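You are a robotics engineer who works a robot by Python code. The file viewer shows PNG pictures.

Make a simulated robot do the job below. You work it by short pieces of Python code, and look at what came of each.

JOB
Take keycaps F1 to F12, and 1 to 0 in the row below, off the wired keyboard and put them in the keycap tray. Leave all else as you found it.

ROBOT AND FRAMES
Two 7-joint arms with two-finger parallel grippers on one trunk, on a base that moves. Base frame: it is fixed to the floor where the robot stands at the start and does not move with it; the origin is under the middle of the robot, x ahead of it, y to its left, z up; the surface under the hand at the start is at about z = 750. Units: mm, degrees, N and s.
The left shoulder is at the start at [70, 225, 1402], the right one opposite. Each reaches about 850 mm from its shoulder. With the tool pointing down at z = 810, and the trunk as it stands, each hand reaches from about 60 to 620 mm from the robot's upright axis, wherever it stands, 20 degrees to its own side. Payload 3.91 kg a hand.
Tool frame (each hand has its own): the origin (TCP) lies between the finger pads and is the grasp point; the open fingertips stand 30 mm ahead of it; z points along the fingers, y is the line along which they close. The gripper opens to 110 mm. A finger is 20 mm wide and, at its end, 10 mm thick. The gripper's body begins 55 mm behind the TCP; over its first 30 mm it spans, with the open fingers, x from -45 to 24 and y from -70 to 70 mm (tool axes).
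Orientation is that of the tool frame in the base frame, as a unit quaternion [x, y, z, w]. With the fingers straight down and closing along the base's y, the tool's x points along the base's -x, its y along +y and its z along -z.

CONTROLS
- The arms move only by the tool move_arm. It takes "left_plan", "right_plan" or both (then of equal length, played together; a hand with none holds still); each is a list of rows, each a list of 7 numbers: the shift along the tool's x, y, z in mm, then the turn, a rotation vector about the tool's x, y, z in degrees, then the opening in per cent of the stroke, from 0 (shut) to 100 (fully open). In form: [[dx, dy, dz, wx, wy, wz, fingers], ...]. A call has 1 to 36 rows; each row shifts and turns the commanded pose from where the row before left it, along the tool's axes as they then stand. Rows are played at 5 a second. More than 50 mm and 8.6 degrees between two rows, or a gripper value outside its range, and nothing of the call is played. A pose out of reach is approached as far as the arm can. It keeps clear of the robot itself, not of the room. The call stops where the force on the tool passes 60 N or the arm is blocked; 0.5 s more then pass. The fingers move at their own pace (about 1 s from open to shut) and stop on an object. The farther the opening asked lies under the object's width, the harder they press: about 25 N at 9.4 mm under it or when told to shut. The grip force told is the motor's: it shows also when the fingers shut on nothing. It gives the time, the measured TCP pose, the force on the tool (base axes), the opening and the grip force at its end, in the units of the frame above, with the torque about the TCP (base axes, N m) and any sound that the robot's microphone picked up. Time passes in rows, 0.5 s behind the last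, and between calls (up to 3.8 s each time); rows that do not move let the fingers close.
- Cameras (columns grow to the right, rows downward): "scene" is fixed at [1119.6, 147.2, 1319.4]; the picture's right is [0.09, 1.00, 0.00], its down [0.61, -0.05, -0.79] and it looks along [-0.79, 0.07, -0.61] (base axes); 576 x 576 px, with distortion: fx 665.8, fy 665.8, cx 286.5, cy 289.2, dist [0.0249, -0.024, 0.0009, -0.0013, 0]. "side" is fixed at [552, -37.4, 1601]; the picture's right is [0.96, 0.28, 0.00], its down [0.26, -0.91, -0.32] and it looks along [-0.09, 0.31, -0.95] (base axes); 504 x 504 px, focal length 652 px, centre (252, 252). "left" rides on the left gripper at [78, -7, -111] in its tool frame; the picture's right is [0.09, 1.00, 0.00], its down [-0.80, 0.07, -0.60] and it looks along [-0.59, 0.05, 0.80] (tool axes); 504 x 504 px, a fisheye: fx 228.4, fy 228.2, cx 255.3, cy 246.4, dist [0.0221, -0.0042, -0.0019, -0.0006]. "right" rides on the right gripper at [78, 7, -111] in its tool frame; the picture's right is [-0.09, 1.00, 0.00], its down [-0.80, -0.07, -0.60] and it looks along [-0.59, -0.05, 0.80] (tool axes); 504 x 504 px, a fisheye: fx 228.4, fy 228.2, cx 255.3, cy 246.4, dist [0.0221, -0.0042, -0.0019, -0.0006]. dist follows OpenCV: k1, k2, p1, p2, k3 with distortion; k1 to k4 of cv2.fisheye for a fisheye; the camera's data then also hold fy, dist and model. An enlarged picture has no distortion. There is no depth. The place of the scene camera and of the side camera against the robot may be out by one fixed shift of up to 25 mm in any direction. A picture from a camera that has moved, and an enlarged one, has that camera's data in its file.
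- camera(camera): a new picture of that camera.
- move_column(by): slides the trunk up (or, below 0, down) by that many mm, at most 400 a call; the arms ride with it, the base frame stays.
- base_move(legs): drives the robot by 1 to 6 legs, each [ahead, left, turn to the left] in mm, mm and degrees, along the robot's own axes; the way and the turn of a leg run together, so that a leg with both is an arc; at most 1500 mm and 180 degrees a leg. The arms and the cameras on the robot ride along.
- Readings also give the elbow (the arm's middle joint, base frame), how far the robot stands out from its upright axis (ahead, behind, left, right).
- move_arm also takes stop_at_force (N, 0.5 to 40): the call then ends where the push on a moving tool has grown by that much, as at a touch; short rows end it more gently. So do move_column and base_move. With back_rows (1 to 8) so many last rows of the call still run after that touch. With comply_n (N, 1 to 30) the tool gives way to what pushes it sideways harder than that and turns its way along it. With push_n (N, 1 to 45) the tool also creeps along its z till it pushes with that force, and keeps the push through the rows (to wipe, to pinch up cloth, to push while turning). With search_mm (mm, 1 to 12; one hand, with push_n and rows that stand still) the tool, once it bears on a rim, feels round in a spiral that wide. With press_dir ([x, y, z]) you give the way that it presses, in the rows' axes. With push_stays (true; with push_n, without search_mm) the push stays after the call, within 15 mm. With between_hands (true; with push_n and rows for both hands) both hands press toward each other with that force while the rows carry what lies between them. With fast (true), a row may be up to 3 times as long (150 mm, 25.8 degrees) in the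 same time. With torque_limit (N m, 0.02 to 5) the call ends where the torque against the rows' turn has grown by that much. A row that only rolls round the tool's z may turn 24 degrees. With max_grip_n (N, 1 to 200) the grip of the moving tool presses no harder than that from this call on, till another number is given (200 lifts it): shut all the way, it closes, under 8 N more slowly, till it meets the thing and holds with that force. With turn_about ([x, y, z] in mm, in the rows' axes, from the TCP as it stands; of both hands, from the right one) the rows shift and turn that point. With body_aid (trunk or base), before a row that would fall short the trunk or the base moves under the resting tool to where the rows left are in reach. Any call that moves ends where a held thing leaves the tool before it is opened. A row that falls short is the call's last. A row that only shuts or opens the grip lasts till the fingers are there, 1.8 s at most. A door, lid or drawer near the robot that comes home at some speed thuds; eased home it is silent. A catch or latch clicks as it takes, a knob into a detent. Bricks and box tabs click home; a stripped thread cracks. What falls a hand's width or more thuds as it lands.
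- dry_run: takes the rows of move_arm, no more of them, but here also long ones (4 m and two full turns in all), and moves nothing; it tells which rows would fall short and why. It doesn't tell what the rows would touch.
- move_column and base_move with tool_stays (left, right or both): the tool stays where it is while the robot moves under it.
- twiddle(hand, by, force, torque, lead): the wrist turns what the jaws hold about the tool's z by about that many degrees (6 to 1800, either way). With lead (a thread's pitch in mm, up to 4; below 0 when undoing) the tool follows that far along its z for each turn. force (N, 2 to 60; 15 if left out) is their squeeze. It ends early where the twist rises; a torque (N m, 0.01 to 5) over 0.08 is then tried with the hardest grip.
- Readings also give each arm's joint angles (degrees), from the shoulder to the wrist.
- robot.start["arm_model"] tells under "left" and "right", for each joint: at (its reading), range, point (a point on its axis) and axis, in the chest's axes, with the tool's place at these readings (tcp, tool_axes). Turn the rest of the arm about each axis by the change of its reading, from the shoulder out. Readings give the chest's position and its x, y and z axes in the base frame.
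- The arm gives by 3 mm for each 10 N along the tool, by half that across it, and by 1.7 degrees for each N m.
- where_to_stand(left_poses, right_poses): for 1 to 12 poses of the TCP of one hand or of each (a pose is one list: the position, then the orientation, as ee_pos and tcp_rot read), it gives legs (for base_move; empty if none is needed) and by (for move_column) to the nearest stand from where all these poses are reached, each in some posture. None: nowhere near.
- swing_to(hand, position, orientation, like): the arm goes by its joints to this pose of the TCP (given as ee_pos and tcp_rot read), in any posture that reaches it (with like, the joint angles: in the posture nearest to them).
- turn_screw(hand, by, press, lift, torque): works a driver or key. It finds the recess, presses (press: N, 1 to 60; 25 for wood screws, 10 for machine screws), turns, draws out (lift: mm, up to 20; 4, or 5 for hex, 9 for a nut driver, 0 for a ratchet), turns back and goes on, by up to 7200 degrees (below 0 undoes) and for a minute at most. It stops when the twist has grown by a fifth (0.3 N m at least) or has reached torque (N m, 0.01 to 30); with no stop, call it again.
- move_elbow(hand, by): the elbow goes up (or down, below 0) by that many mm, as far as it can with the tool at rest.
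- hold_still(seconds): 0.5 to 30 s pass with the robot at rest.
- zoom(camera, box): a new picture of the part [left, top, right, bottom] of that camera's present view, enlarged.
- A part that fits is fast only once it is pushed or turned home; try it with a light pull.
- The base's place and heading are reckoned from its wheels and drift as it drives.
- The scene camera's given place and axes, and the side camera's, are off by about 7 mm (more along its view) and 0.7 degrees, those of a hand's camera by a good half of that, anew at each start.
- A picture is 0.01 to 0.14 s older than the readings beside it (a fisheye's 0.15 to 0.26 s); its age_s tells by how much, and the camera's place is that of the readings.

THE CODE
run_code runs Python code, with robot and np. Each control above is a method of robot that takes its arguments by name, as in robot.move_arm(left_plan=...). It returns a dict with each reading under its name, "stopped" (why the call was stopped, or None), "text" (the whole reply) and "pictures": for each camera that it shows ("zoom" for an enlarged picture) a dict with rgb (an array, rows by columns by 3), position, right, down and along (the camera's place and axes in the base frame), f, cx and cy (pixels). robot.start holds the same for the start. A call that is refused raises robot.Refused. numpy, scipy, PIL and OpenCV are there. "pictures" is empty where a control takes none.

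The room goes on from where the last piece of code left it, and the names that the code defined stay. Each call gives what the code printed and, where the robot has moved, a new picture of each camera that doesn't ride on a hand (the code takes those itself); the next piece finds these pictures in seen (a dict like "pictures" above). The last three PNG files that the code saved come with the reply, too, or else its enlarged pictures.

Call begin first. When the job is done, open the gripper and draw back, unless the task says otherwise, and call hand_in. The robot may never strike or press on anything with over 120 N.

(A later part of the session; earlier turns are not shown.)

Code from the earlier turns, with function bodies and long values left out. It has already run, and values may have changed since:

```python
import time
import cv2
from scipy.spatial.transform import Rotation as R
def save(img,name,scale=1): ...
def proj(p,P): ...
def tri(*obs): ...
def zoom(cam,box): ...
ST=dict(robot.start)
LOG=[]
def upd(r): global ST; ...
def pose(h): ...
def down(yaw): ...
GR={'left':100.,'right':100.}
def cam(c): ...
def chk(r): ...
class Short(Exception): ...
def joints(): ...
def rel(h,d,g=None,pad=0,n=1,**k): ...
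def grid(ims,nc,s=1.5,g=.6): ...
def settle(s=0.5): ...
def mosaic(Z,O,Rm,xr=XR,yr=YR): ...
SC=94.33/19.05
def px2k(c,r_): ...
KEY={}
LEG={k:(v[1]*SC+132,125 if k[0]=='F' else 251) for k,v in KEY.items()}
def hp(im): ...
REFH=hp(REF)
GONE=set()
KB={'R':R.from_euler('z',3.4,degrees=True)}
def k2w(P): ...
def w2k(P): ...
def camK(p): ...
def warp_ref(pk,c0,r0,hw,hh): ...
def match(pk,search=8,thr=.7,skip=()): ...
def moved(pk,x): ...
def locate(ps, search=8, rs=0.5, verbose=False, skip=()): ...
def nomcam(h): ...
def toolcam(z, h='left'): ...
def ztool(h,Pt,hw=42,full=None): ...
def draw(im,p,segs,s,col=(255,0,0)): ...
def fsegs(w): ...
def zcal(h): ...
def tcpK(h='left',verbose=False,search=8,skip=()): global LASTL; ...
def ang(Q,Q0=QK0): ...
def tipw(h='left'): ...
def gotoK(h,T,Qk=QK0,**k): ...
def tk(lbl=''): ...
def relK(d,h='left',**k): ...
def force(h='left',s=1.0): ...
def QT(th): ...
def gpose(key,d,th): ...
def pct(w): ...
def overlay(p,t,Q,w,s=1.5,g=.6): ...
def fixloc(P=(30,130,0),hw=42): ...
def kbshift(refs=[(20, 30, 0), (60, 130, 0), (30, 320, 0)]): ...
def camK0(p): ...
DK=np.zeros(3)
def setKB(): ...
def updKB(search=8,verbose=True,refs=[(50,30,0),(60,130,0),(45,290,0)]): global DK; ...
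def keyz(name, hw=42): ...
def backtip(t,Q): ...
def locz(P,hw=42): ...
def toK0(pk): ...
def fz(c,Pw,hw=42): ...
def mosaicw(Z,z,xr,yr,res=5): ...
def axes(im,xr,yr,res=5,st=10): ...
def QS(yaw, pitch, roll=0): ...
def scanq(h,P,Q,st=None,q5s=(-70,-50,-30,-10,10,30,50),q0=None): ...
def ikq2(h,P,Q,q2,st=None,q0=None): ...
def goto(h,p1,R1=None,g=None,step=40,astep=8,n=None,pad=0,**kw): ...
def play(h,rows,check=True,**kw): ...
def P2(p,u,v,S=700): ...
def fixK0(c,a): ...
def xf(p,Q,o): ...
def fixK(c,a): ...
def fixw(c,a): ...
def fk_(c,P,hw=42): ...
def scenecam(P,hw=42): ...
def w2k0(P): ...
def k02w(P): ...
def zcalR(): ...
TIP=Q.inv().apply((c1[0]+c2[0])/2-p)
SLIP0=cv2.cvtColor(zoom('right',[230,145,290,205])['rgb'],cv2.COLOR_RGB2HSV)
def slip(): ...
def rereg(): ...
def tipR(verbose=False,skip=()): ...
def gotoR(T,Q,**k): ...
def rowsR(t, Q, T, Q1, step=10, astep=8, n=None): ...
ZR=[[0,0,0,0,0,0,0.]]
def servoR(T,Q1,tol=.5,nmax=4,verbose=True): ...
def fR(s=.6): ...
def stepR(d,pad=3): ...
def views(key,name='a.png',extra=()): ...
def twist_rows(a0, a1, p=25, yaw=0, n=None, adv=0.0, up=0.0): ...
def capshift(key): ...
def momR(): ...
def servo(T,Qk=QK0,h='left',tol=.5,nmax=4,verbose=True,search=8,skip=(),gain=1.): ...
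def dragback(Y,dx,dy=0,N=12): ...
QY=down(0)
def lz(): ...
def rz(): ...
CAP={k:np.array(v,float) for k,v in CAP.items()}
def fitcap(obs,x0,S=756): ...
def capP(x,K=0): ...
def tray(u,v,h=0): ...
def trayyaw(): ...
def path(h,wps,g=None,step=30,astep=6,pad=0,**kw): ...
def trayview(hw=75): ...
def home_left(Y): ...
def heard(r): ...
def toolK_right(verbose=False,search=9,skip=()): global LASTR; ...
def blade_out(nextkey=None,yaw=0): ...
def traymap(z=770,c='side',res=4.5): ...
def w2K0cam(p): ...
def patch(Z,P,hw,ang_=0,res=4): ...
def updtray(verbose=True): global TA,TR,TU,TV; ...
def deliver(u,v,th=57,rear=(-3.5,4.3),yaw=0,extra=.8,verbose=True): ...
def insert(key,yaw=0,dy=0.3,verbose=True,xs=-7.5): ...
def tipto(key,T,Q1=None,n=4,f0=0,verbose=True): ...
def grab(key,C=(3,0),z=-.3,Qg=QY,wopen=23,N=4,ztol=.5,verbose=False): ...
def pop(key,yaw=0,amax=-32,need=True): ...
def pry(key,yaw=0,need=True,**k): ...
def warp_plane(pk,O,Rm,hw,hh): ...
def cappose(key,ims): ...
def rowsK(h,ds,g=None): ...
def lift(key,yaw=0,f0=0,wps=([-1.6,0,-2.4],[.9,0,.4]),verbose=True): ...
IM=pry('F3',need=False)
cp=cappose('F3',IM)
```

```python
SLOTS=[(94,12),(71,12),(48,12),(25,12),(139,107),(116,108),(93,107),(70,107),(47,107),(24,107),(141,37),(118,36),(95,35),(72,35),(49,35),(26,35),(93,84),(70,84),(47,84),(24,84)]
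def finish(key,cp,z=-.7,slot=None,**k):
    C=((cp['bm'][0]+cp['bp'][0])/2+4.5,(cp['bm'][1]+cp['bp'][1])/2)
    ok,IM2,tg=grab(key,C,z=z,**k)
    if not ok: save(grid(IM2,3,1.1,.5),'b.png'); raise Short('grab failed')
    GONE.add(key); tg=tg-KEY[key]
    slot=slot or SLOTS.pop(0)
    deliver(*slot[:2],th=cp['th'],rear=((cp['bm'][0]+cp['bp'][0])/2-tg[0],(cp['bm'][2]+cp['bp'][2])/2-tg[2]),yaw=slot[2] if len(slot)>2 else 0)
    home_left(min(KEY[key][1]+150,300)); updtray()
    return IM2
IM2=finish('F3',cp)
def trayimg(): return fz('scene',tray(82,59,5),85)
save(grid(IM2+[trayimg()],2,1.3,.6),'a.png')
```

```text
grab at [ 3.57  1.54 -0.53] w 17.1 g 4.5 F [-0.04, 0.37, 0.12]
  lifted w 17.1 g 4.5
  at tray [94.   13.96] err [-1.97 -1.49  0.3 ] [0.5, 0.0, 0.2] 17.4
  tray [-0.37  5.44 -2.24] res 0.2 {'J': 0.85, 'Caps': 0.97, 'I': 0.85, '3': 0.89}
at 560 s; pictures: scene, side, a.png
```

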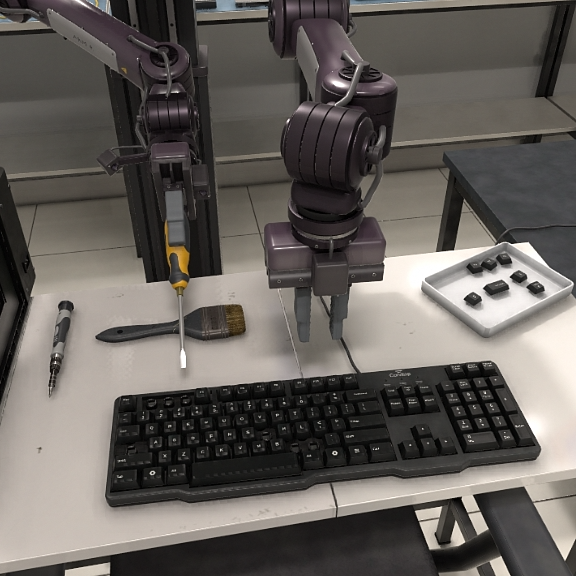

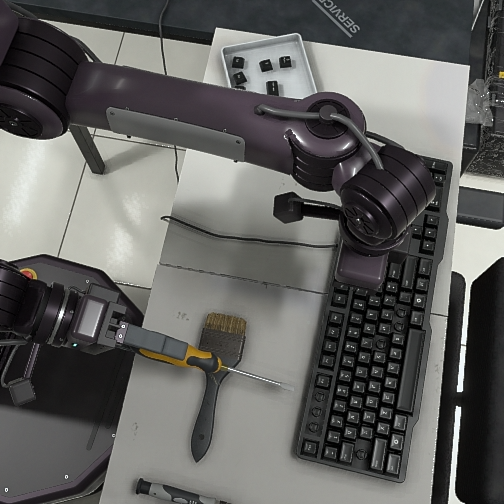

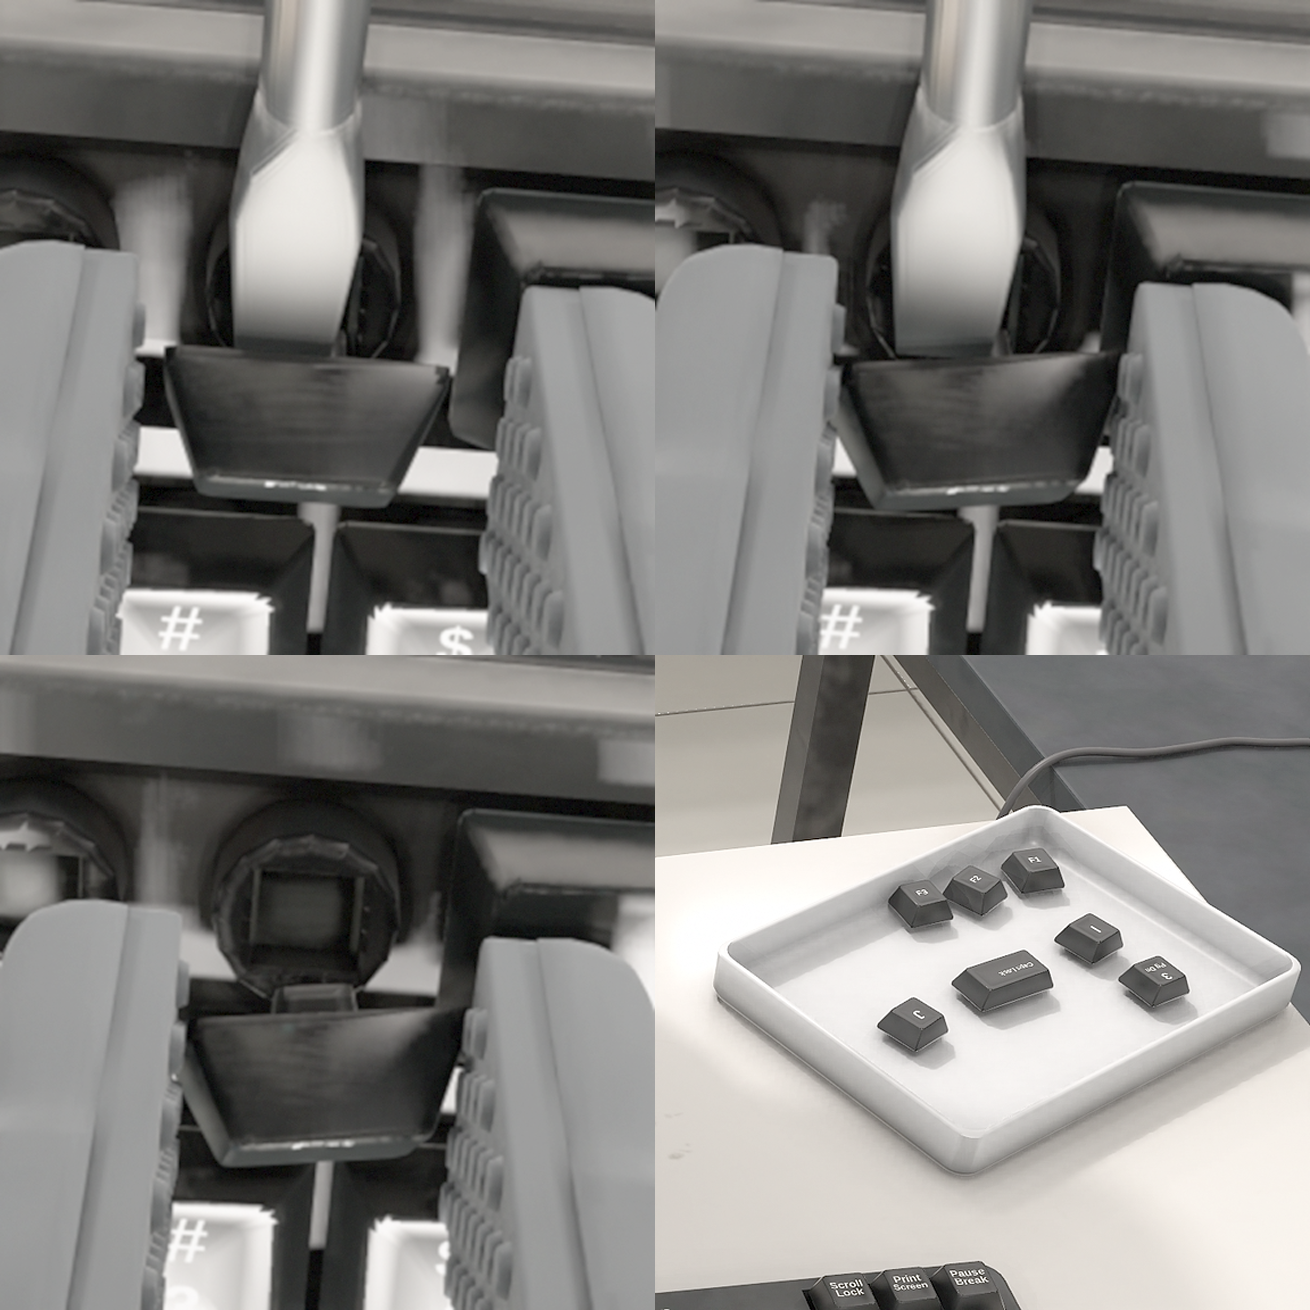

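```python
def deliver(u,v,th=57,rear=(-3.5,4.3),yaw=0,extra=1.0,verbose=True):
    c,s=np.cos(np.radians(th)),np.sin(np.radians(th)); F=np.array(rear)+17.8*np.array([c,-s])
    low=min(F[1],-11.4); vc=F[0]-9.
    Q=down(trayyaw()+yaw); fw=np.array([np.sin(np.radians(yaw)),np.cos(np.radians(yaw))])
    uv=np.array([u,v])-fw*vc
    hu,hv=(21.5,10.2) if abs(fw[1])>.7 else (10.2,21.5)
    uv=np.clip(uv,[hu+4,hv+4.5],[164-hu-4,118.7-hv-4.5])
    T=tray(*uv,-low+extra); up=np.array([0,0,30.])
    p,Q0=pose('left'); w0=ST['left_gripper_width']
    P0=np.array([p[0],p[1],max(p[2],842)]); P1=np.array([p[0]-5,max(p[1]+50,min(p[1]+100,330)),P0[2]+5])
    path('left',[(P0,Q0),(P1,Q0),(T+[0,0,30]+up,Q)],pad=2); settle()
    if ST['left_gripper_width']<w0-2.5: raise Short('lost the cap')
    e=T+[0,0,30]-tipw()
    rel('left',[0,0,-30]+e*.5,n=4,pad=3); e=tipw()-T
    if verbose: print('  at tray',uv,'err',e,ST['left_ft_force'],ST['left_gripper_width'])
    rel('left',[0,0,0],g=pct(w0+4.2),pad=5)
    rel('left',[0,0,45],n=3,pad=1)
def grab(key,C=(3,0),z=-.3,Qg=QY,wopen=23,N=4,ztol=.5,verbose=False):
    K=KEY[key]; C=K+np.array([C[0],C[1],0.]); sk=(key,)
    Qw=KB['R']*Qg; up=-Qw.apply([0,0,30])
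    path('left',[(k2w(C+[0,45,40])+up,Qw),(k2w(C+[0,0,24])+up,Qw)],g=pct(wopen),pad=3,max_grip_n=200)
    t,Q=servo(C+[0,0,10],Qg,tol=np.array([2,1.,2]),skip=sk,verbose=verbose,gain=.9)
    t,Q=servo(C+[0,0,z+.1],Qg,tol=np.array([2.2,.7,ztol]),skip=sk,gain=.85,verbose=verbose,nmax=7)
    IM=[lz()]
    rel('left',[0,0,0],g=pct(13.5),pad=7,max_grip_n=N); settle(); w=ST['left_gripper_width']
    print('  grab at',t-K,'w',w,'g',ST['left_grasp_force'],'F',ST['left_mean force'])
    IM+=[lz()]
    if w<15.5: return False,IM,t
    blade_out()
    r=relK([0,0,6],n=4,pad=1); settle(1); print('  lifted w',ST['left_gripper_width'],'g',ST['left_grasp_force'])
    IM+=[lz()]
    return ST['left_gripper_width']>15.5,IM,t
def cycle(key,yaw=0,need=True,z=-.9,**k):
    IM=pry(key,yaw,need=need,**k); cp=cappose(key,IM)
    for i in range(2):
        if min(cp['bm'][2],cp['bp'][2])>=2.6 or cp['th']<30: break
        relK([1.2,0,1.0],h='right',n=3,pad=3); K=KEY[key]; IM=[fk_('side',K+[4,0,0],18),fk_('scene',K+[4,0,0],20),rz()]; cp=cappose(key,IM)
    if cp['score']<.8 or min(cp['bm'][2],cp['bp'][2])<2 or cp['roll']: save(grid(IM,3,1.1,.5),'b.png'); raise Short('cap pose')
    IM2=finish(key,cp,z=z)
    return [IM[1],IM2[1],trayimg()]
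t0=time.time(); out=cycle('F4'); print(time.time()-t0); joints()
save(grid(out,3,1.1,.6),'a.png')
```

```text
F4
  rest [-12.9    0.95  -8.63] [ 0.09 -0.02  1.44]
  in   [-7.49  0.41 -9.51] [-0.36  0.28  1.13]
Traceback (most recent call last):
  File "code82", line 42, in <module>
    t0=time.time(); out=cycle('F4'); print(time.time()-t0); joints()
                        ~~~~~^^^^^^
  File "code82", line 35, in cycle
    IM=pry(key,yaw,need=need,**k); cp=cappose(key,IM)
  File "code78", line 29, in pry
    if need and not ok: views(key); raise Short('no pop')
                                    ^^^^^^^^^^^^^^^^^^^^^
Short: no pop
at 575 s; pictures: scene, side, a.png
```

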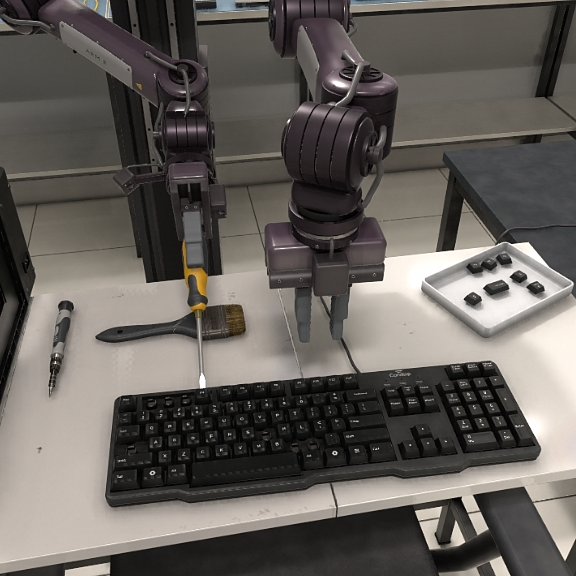

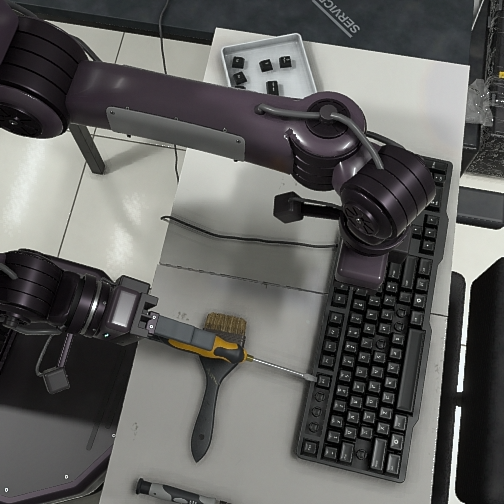

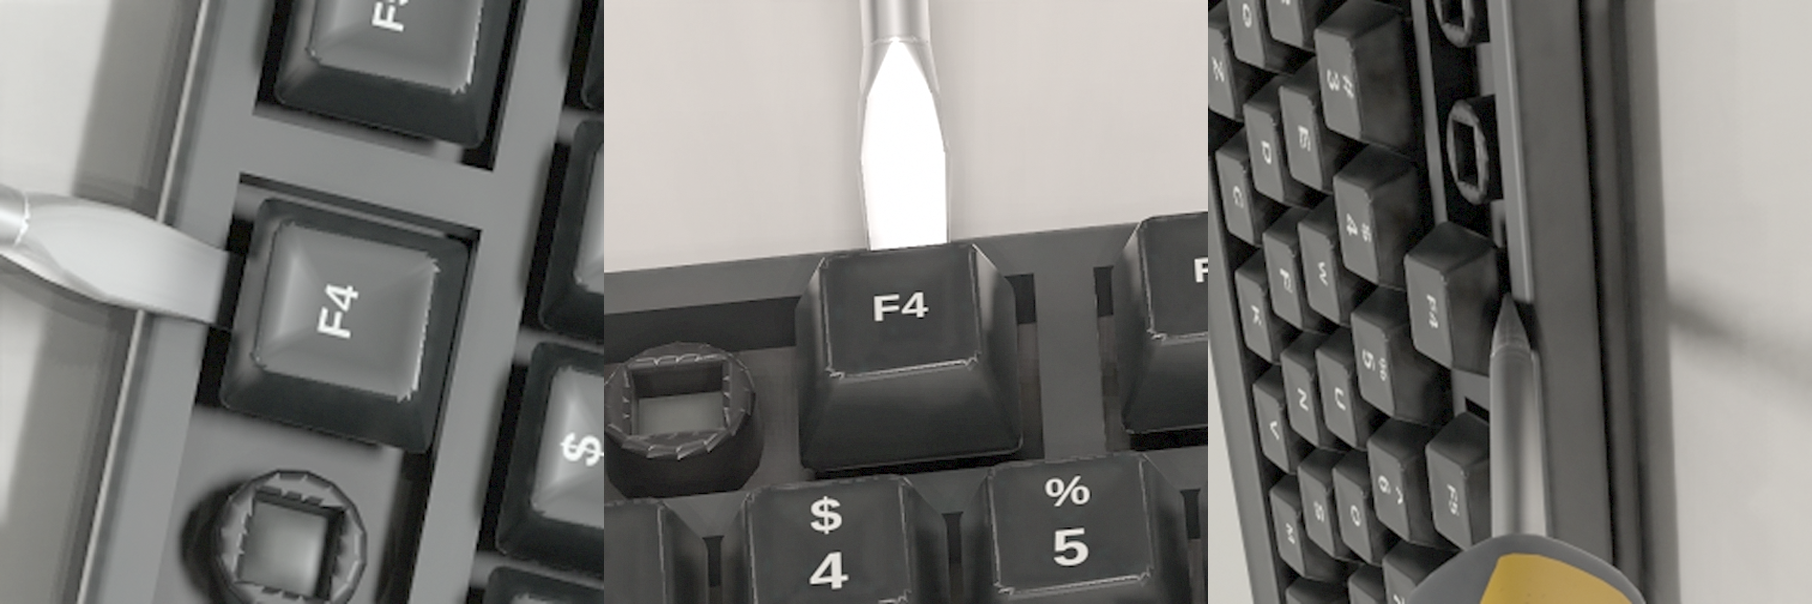

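```python
for r_ in LOG[-22:]:
    if 'heard' in r_['text']: print(r_['time'],heard(r_))
print(capshift('F4'),slip(),tipR(skip=('F4',))[0]-KEY['F4'])
for r_ in LOG[-9:]: print(r_['time'],r_['right_ft_force'],r_['right_moment'],r_['right_gripper_width'])
save(np.zeros((8,8,3)),'a.png')
```

```text
(array([ 0.56, -0.24, -0.25]), 0.01) (-3, 1, 10) [-7.55  0.68 -9.51]
565.7 [-0.8, 0.5, 1.5] [0.0, -0.36, -0.01] 29.8
567.0 [0.4, -1.0, 0.4] [-0.01, -0.28, -0.08] 29.8
567.6 [0.5, -0.2, 0.6] [-0.01, -0.25, -0.08] 29.8
568.9 [0.1, 0.3, 1.3] [0.02, -0.26, -0.02] 29.8
569.5 [0.0, 0.2, 0.0] [0.0, -0.22, -0.02] 29.8
570.8 [-0.8, 0.9, -0.4] [-0.04, -0.01, -0.02] 29.8
572.1 [0.0, 0.2, -0.9] [-0.02, -0.02, 0.01] 29.8
573.4 [-0.3, -0.2, -0.6] [0.03, 0.04, 0.02] 29.8
574.9 [0.8, -0.2, -0.4] [0.02, -0.1, -0.01] 29.8
at 575 s; pictures: a.png
```

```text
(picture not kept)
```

```python
def ymask(h): return cv2.GaussianBlur(((h[...,1]>130)&(h[...,2]>50)&(h[...,0]>12)&(h[...,0]<32)).astype(np.float32),(0,0),2)
SLT=ymask(SLIP0)[300:420,170:350]
def slip():
    b=ymask(cv2.cvtColor(zoom('right',[230,145,290,205])['rgb'],cv2.COLOR_RGB2HSV))
    m=cv2.matchTemplate(b,SLT,cv2.TM_SQDIFF);mn,_,(j,i),_=cv2.minMaxLoc(m)
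    di=.5*(m[i-1,j]-m[i+1,j])/(m[i-1,j]-2*m[i,j]+m[i+1,j]);dj=.5*(m[i,j-1]-m[i,j+1])/(m[i,j-1]-2*m[i,j]+m[i,j+1])
    return (round(float(j+dj-170),1),round(float(i+di-300),1),int(mn))
def tipR(verbose=False,skip=()):
    p,Q=toolK_right(verbose,skip=skip); s=slip()
    if s[2]>150 or abs(s[0])>12 or abs(s[1])>8: raise Short('driver slipped %s'%(s,))
    return p+Q.apply(TIP+[0,.24*s[0],0]),Q
def loose(key):
    c=capshift(key); return c is None or np.linalg.norm(c[0])>.33
def pry(key,yaw=0,need=True,**k):
    print(key); K=KEY[key]
    t,Q,f0=insert(key,yaw)
    ok=pop(key,yaw,need=need)
    if need and not ok and not loose(key): views(key); raise Short('no pop')
    lift(key,yaw,f0,**k)
    return capims(key)
def capims(key): K=KEY[key]; return [fk_('side',K+[4,0,0],18),fk_('scene',K+[4,0,0],20),rz()]
def tipcheck(key,IM,hmin=2.6):
    cp=cappose(key,IM)
    for i in range(2):
        if min(cp['bm'][2],cp['bp'][2])>=hmin or cp['th']<30: break
        relK([1.2,0,1.0],h='right',n=3,pad=3); IM=capims(key); cp=cappose(key,IM)
    if cp['score']<.8 or min(cp['bm'][2],cp['bp'][2])<2 or cp['roll']: save(grid(IM,3,1.1,.5),'b.png'); raise Short('cap pose')
    return cp,IM
def cycle(key,yaw=0,need=True,z=-.9,**k):
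    cp,IM=tipcheck(key,pry(key,yaw,need=need,**k))
    IM2=finish(key,cp,z=z)
    return [IM[1],IM2[1],trayimg()]
print(tipR(skip=('F4',))[0]-KEY['F4'])
lift('F4',0,np.array([0,0,-.8])); cp,IM=tipcheck('F4',capims('F4')); IM2=finish('F4',cp,z=-.9); joints()
save(grid([IM[1],IM2[1],trayimg()],3,1.1,.6),'a.png')
```

```text
[-7.29  0.66 -8.82]
  lift [[-7.3, 0.7, -8.8], [-6.2, 0.5, -9.1], [-3.9, -0.6, -6.1], [-1.1, 0.8, -1.8], [0.8, -0.7, 0.6]]
kb: n 40 res 0.01 step [-0.01  0.    0.  ] total [ 0.93  1.56 -0.76]
  cap {'score': 0.96, 'err': 0.01, 'th': 52, 'roll': 0, 'c': array([10. , -0.4,  0.7]), 'bm': array([-0.8, -9.3,  3.1]), 'bp': array([-0.8,  8.5,  3.1]), 'f': array([ 10.1,  -0.4, -10.9])}
  grab at [ 4.37 -0.4  -0.42] w 17.6 g 3.4 F [-0.24, 0.53, 0.39]
  lifted w 17.6 g 2.9
  at tray [71.   15.21] err [ 2.59 -0.42  1.4 ] [0.3, 0.5, -0.2] 17.6
  tray [-0.37  5.38 -2.25] res 0.2 {'J': 0.85, 'Caps': 0.98, 'I': 0.85, '3': 0.88}
  left [21.5, 0.8, 5.8, 71.1, -35.7, -93.0, 32.4] elbow [262.4, 234.7, 1069.7]
  right [-20.7, -4.9, -54.9, 82.7, 52.4, 0.5, -90.0] elbow [34.1, -173.9, 1059.5]
at 611 s; pictures: scene, side, a.png
```

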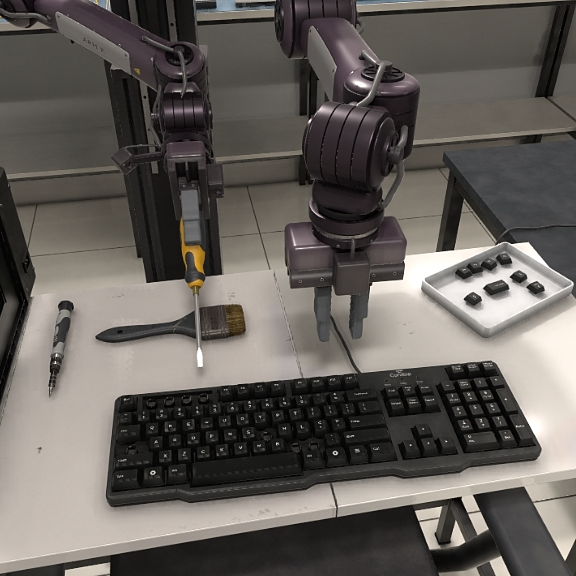

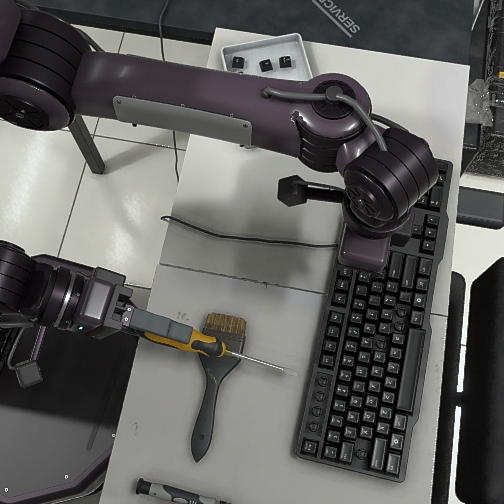

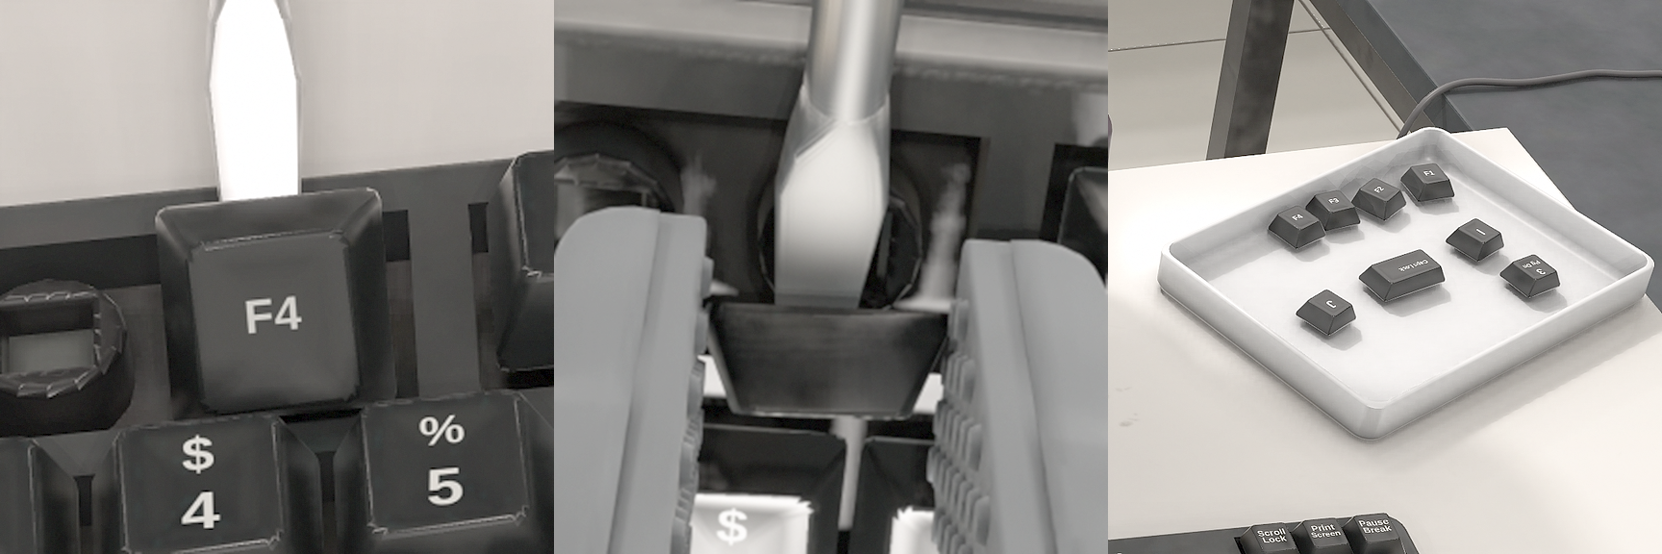

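```python
def shift_base(dy,dx=0):
    relK([-5,0,15],h='right',pad=1)
    chk(upd(robot.base_move(legs=[[dx,dy,0]]))); print(ST['robot x, y, heading'])
    y=ST['robot x, y, heading'][1]
    for Y in (min(y+150,235),min(y+120,205)):
        gotoK('left',[10,Y,60],QY,pad=3); settle(); rereg()
    tk(); updKB(); updtray(); joints()
home_left(150)
shift_base(85)
home_left(255)
t0=time.time(); out=cycle('F5'); print(time.time()-t0); joints()
save(grid(out,3,1.1,.6),'a.png')
```

```text
[59.0, 93.9, 0.0]
rereg 0.13 [ 1.81 -1.75  0.  ]
rereg 0.01 [-0.88  1.41  0.  ]
 tip [  9.63 206.3   61.04] ang [ 0.11  0.06 89.89] | read [  9.63 206.33  61.7 ] n 26 F [-0.4, -0.1, 0.5] t 617.9
kb: n 40 res 0.02 step [-0.24  0.54 -0.06] total [ 0.7   2.1  -0.82]
  tray [-0.37  5.38 -2.22] res 0.3 {'J': 0.84, 'Caps': 0.98, 'I': 0.85, '3': 0.88}
  left [25.6, -3.8, -8.8, 63.7, -27.6, -89.5, 39.6] elbow [277.9, 293.1, 1082.1]
  right [-21.9, -4.1, -56.0, 86.2, 53.4, -0.5, -92.1] elbow [30.6, -94.5, 1058.7]
F5
  rest [-11.22  -0.12  -8.15] [0.14 0.23 0.99]
  in   [-7.08  0.36 -8.91] [ 0.38 -0.28  1.12]
  !! heard: pop
  lift [[-7.2, -0.5, -8.9], [-6.7, 0.8, -9.1], [-3.9, 1.9, -5.4], [-1.2, -1.1, -2.1], [0.6, 0.5, 0.3]]
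kb: n 40 res 0.02 step [-0.01 -0.   -0.  ] total [ 0.68  2.1  -0.82]
  cap {'score': 0.96, 'err': 0.11, 'th': 52, 'roll': 0, 'c': array([9.8, 0.3, 0.8]), 'bm': array([-1. , -8.6,  3.3]), 'bp': array([-1. ,  9.2,  3.3]), 'f': array([ 10. ,   0.3, -10.8])}
  grab at [ 3.52  0.8  -1.17] w 17.2 g 5.7 F [-0.04, 0.13, 0.59]
  lifted w 17.2 g 6.0
  at tray [48.  14.7] err [-0.19  1.26 -0.3 ] [-0.5, -1.6, -0.4] 17.2
  tray [-1.43  6.79 -2.33] res 0.2 {'J': 0.84, 'Caps': 0.97, 'I': 0.85, '3': 0.88}
251.46763610839844
  left [20.7, -2.1, -1.4, 72.5, -31.2, -93.2, 35.8] elbow [256.6, 302.6, 1068.5]
  right [-23.2, 4.4, -52.6, 91.5, 49.9, -2.0, -87.9] elbow [20.3, -139.7, 1062.9]
at 670 s; pictures: scene, side, a.png
```

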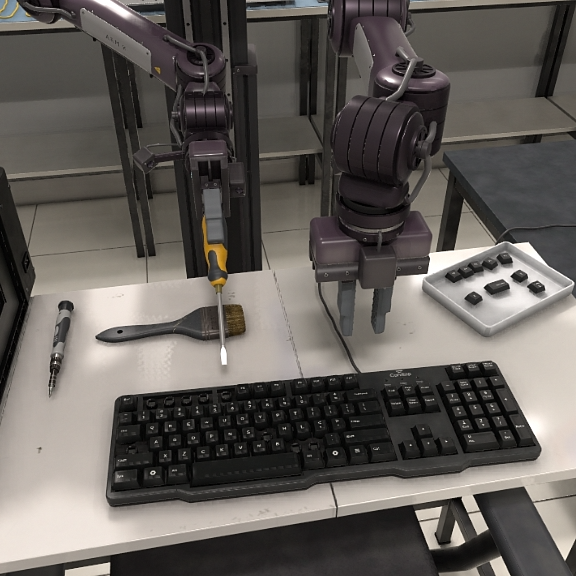

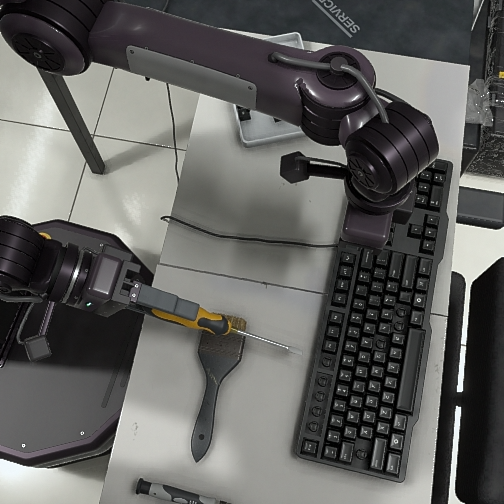

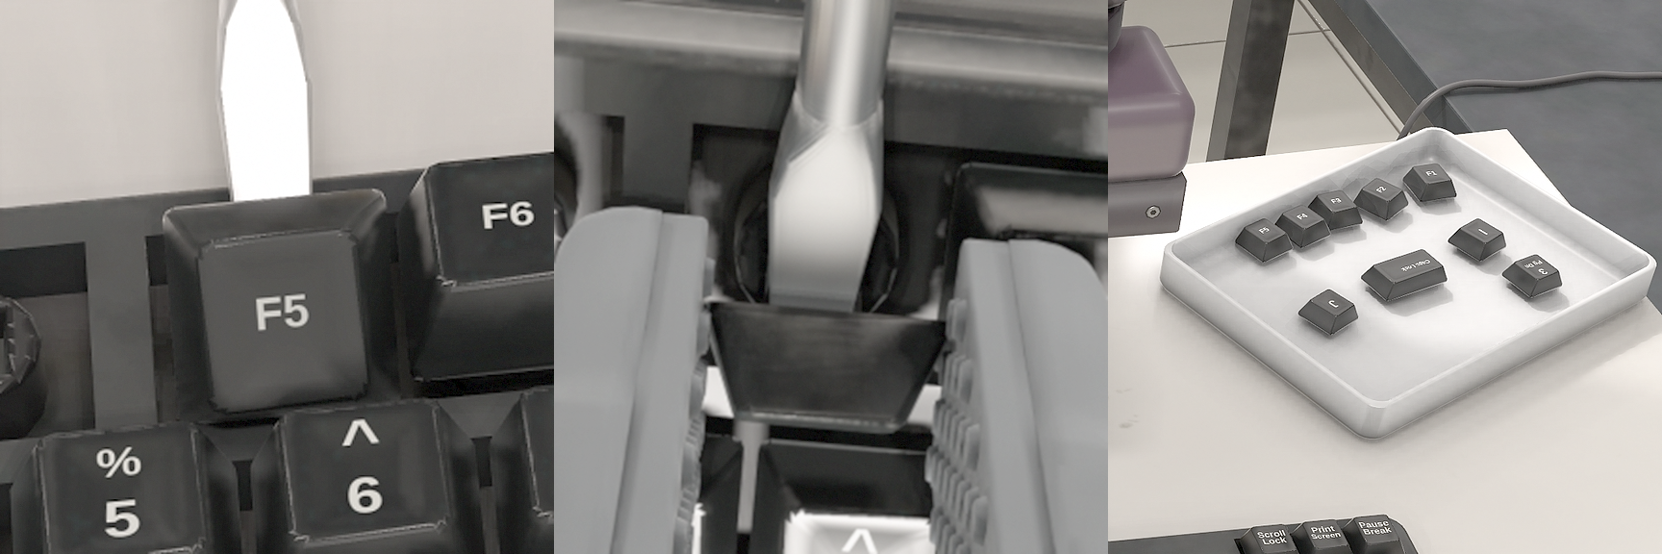

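```python
deliver.__defaults__=(57,(-3.5,4.3),0,2.2,True)
out=cycle('F6'); save(grid(out,3,1.0,.6),'a.png')
out+=cycle('F7'); joints()
save(grid(out,3,1.0,.6),'a.png')
```

```text
F6
  rest [-11.87   0.91  -8.11] [-0.16 -0.24  0.64]
  in   [-7.26 -0.1  -8.88] [ 0.16 -0.2   2.03]
  !! heard: pop
  lift [[-7.3, -0.1, -8.9], [-6.4, 0.1, -9.2], [-3.5, -0.6, -4.6], [-1.6, 0.4, -3.2], [0.5, 0.1, 0.9]]
kb: n 40 res 0.02 step [-0.02  0.   -0.  ] total [ 0.66  2.1  -0.82]
  cap {'score': 0.95, 'err': 0.05, 'th': 52, 'roll': 0, 'c': array([10.1,  0.2,  0.8]), 'bm': array([-0.7, -8.7,  3.2]), 'bp': array([-0.7,  9.1,  3.2]), 'f': array([ 10.2,   0.2, -10.8])}
  grab at [ 4.4  -0.35 -0.76] w 17.5 g 3.5 F [0.1, -0.3, 0.08]
  lifted w 17.5 g 3.7
  at tray [25.5  15.14] err [0.65 1.24 0.5 ] [-0.4, 0.6, 0.5] 17.5
  tray [-1.43  6.73 -2.34] res 0.2 {'J': 0.84, 'Caps': 0.98, 'I': 0.85, '3': 0.88}
F7
  rest [-10.67   2.22  -8.18] [-0.11 -0.19  1.49]
  in   [-7.81 -0.5  -8.83] [0.44 0.12 1.25]
  !! heard: pop
  lift [[-7.6, -1.0, -8.9], [-6.6, -0.6, -9.2], [-2.6, -0.2, -5.3], [-2.3, -0.3, -1.6], [0.2, -0.5, -0.2]]
kb: n 40 res 0.01 step [-0.75  1.79 -0.19] total [-0.06  3.9  -1.02]
  cap {'score': 0.98, 'err': 0.08, 'th': 52, 'roll': 0, 'c': array([9.4, 0.4, 0.9]), 'bm': array([-1.4, -8.5,  3.4]), 'bp': array([-1.4,  9.3,  3.4]), 'f': array([  9.5,   0.4, -10.6])}
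  grab at [ 2.67 -0.23 -0.46] w 17.3 g 4.1 F [0.08, -0.15, -0.19]
  lifted w 17.3 g 3.5
  at tray [138.5 104. ] err [-0.31 -0.24  1.  ] [-0.5, -0.6, -0.8] 17.3
  tray [-1.43  6.71 -2.31] res 0.5 {'J': 0.85, 'Caps': 0.98, 'I': 0.86, '3': 0.86}
  left [21.2, -0.2, 3.4, 71.4, -36.1, -93.0, 35.3] elbow [259.6, 313.7, 1068.1]
  right [-21.9, -2.1, -54.7, 85.4, 52.5, 0.2, -89.5] elbow [33.6, -107.8, 1058.8]
at 770 s; pictures: scene, side, a.png
```

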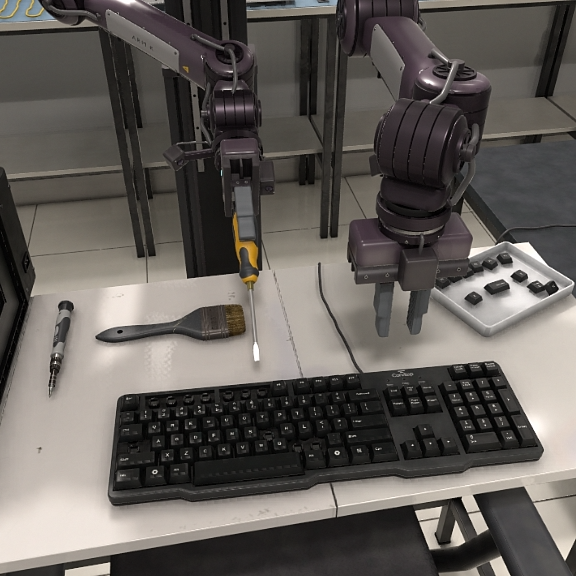

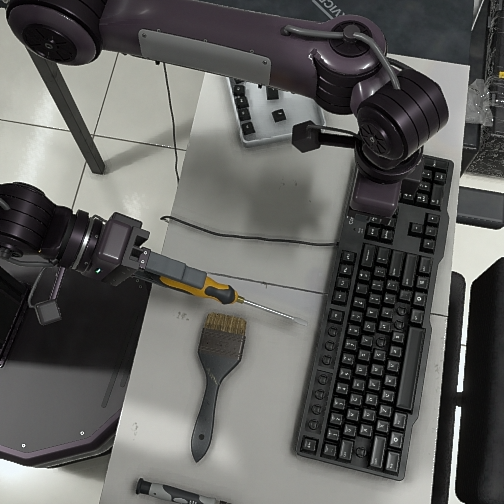

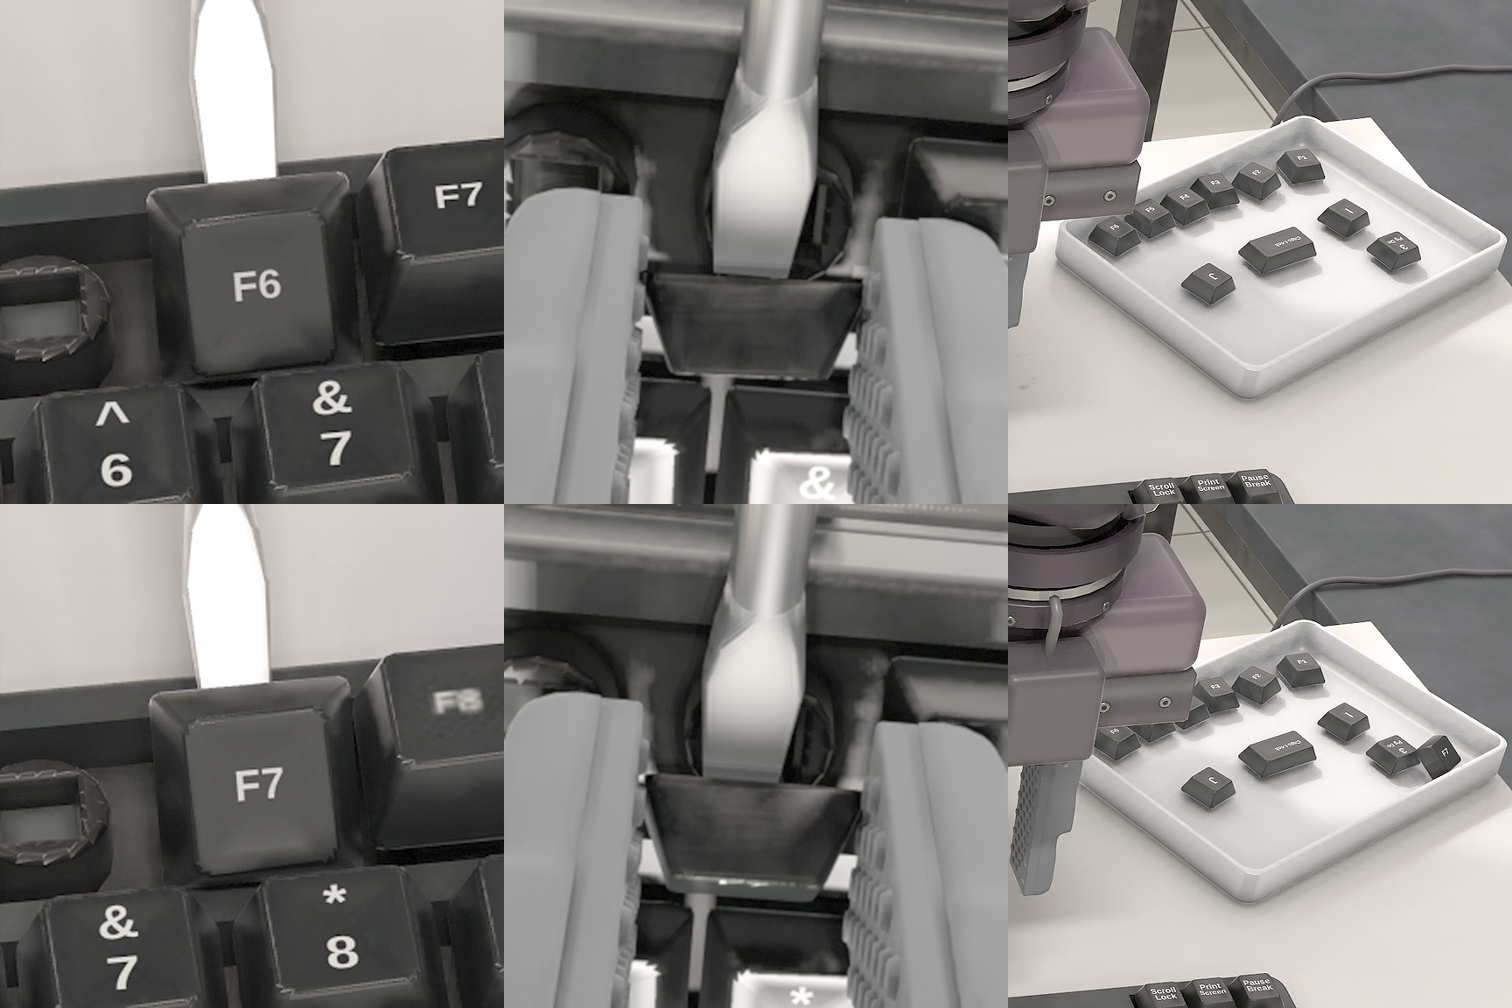

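```python
import inspect
save(traymap(762),'a.png'); save(trayimg(),'b.png') if not isinstance(trayimg(),dict) else save(trayimg()['rgb'],'b.png')
```

```text
at 770 s; pictures: a.png, b.png
```

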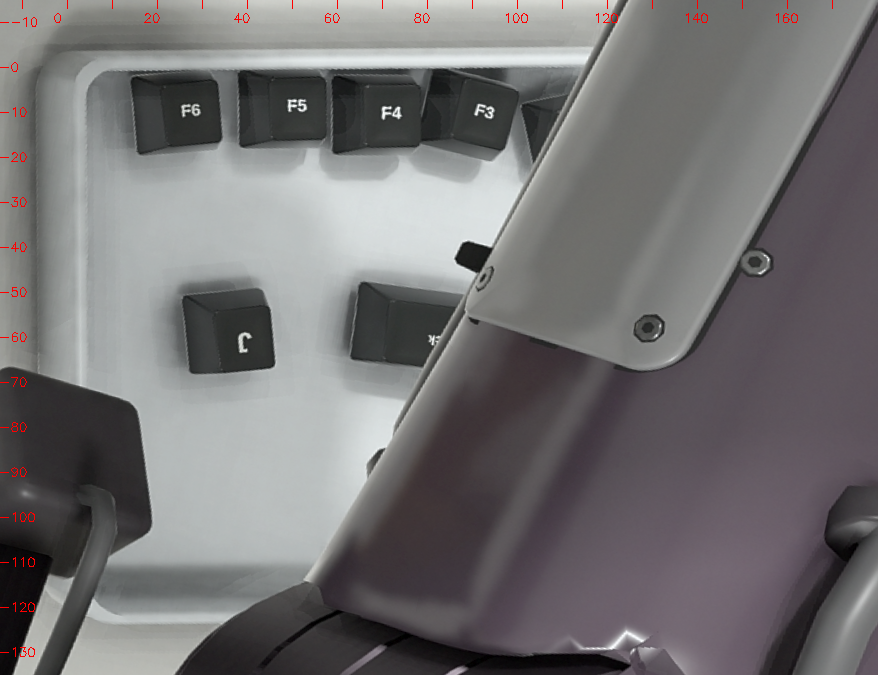

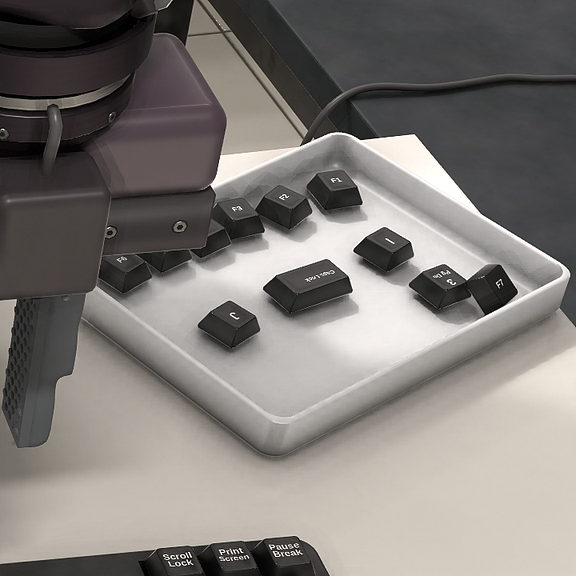

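```python
SLOTS=[(103,107),(83.5,107),(64,107),(44.5,107),(25,107),(136,34),(114,33),(92,33),(70,33),(48,33),(26,33),(88,80),(67,80),(46,80),(25,80)]
out=cycle('F8'); save(grid(out,3,1.0,.6),'a.png')
```

```text
F8
  rest [-11.61   1.23  -8.24] [ 0.56 -0.03  1.6 ]
  in   [-7.8   0.41 -8.88] [1.2  0.12 1.57]
  !! heard: pop
  lift [[-8.7, 0.4, -8.6], [-6.7, -0.5, -9.2], [-4.0, -0.3, -7.0], [-3.5, -0.5, -4.8], [-1.0, -0.3, -2.8], [0.3, 0.4, 0.7]]
kb: n 40 res 0.01 step [-0.07  0.62 -0.05] total [-0.12  4.52 -1.07]
  cap {'score': 0.97, 'err': 0.15, 'th': 56, 'roll': 0, 'c': array([9.8, 0.3, 0.7]), 'bm': array([-0.8, -8.6,  3.9]), 'bp': array([-0.8,  9.2,  3.9]), 'f': array([  9.2,   0.3, -10.9])}
  grab at [ 3.86  0.42 -0.33] w 17.6 g 3.1 F [-0.33, -0.38, 0.29]
  lifted w 17.6 g 3.5
  at tray [103. 104.] err [-0.07  0.05  1.5 ] [-0.8, 0.2, -0.4] 17.6
  tray [-1.42  6.69 -2.28] res 0.5 {'J': 0.85, 'Caps': 0.98, 'I': 0.86, '3': 0.86}
at 824 s; pictures: scene, side, a.png
```

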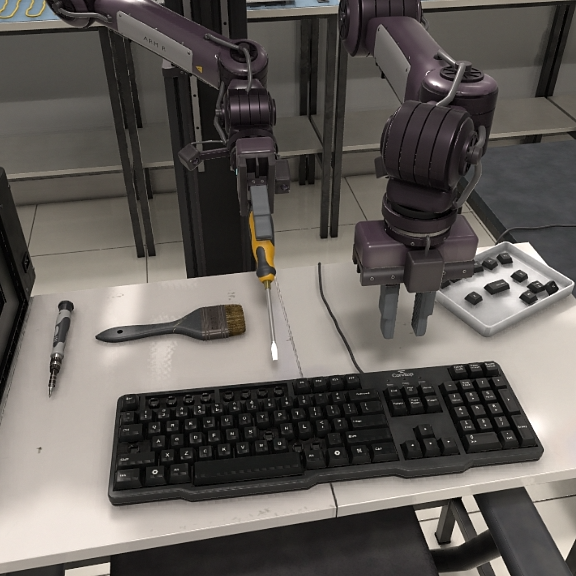

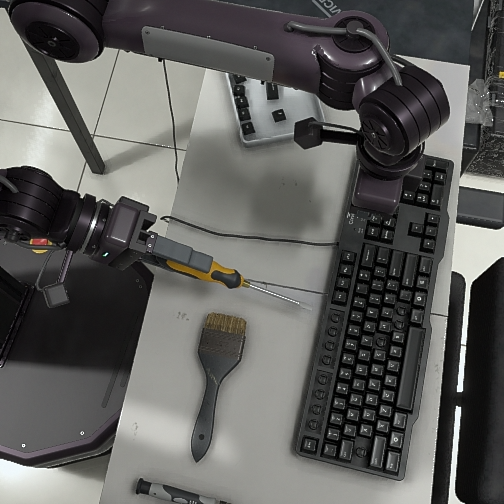

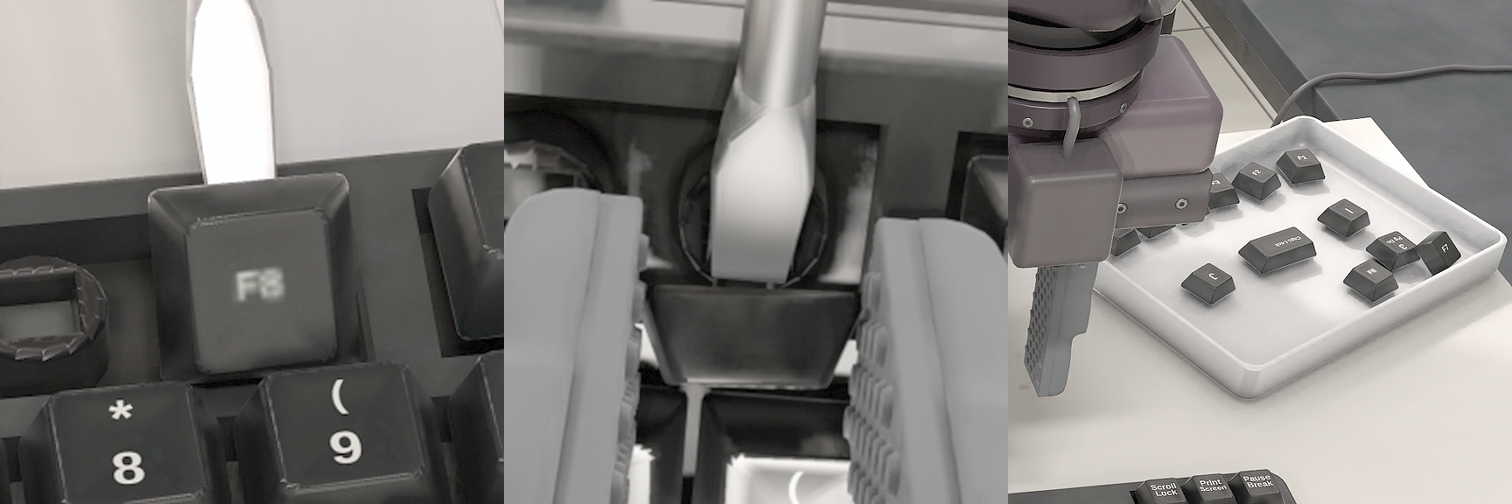

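```python
home_left(150)
shift_base(80)
home_left(300)
print(DK if 'DK' in globals() else '')
```

```text
[63.9, 170.4, -0.2]
rereg -0.21 [-0.21 -1.48  0.  ]
rereg 0.23 [-0.37  0.18  0.  ]
 tip [ 10.96 206.    58.02] ang [-0.01 -0.3  90.17] | read [ 10.96 206.    58.8 ] n 23 F [0.2, -0.1, -0.2] t 831.4
kb: n 38 res 0.02 step [-0.05  0.1  -0.01] total [-0.16  4.62 -1.08]
  tray [-1.42  6.67 -2.26] res 0.5 {'J': 0.85, 'Caps': 0.98, 'I': 0.85, '3': 0.86}
  left [30.3, -8.3, -17.7, 55.4, -24.1, -86.2, 46.0] elbow [298.0, 346.2, 1096.1]
  right [-21.2, -3.9, -57.7, 85.6, 55.4, -1.0, -90.7] elbow [33.3, -17.2, 1060.6]
[-0.16  4.62 -1.08]
at 833 s; pictures: scene, side, 1785_zoom.png, 1786_zoom.png, 1787_zoom.png
```

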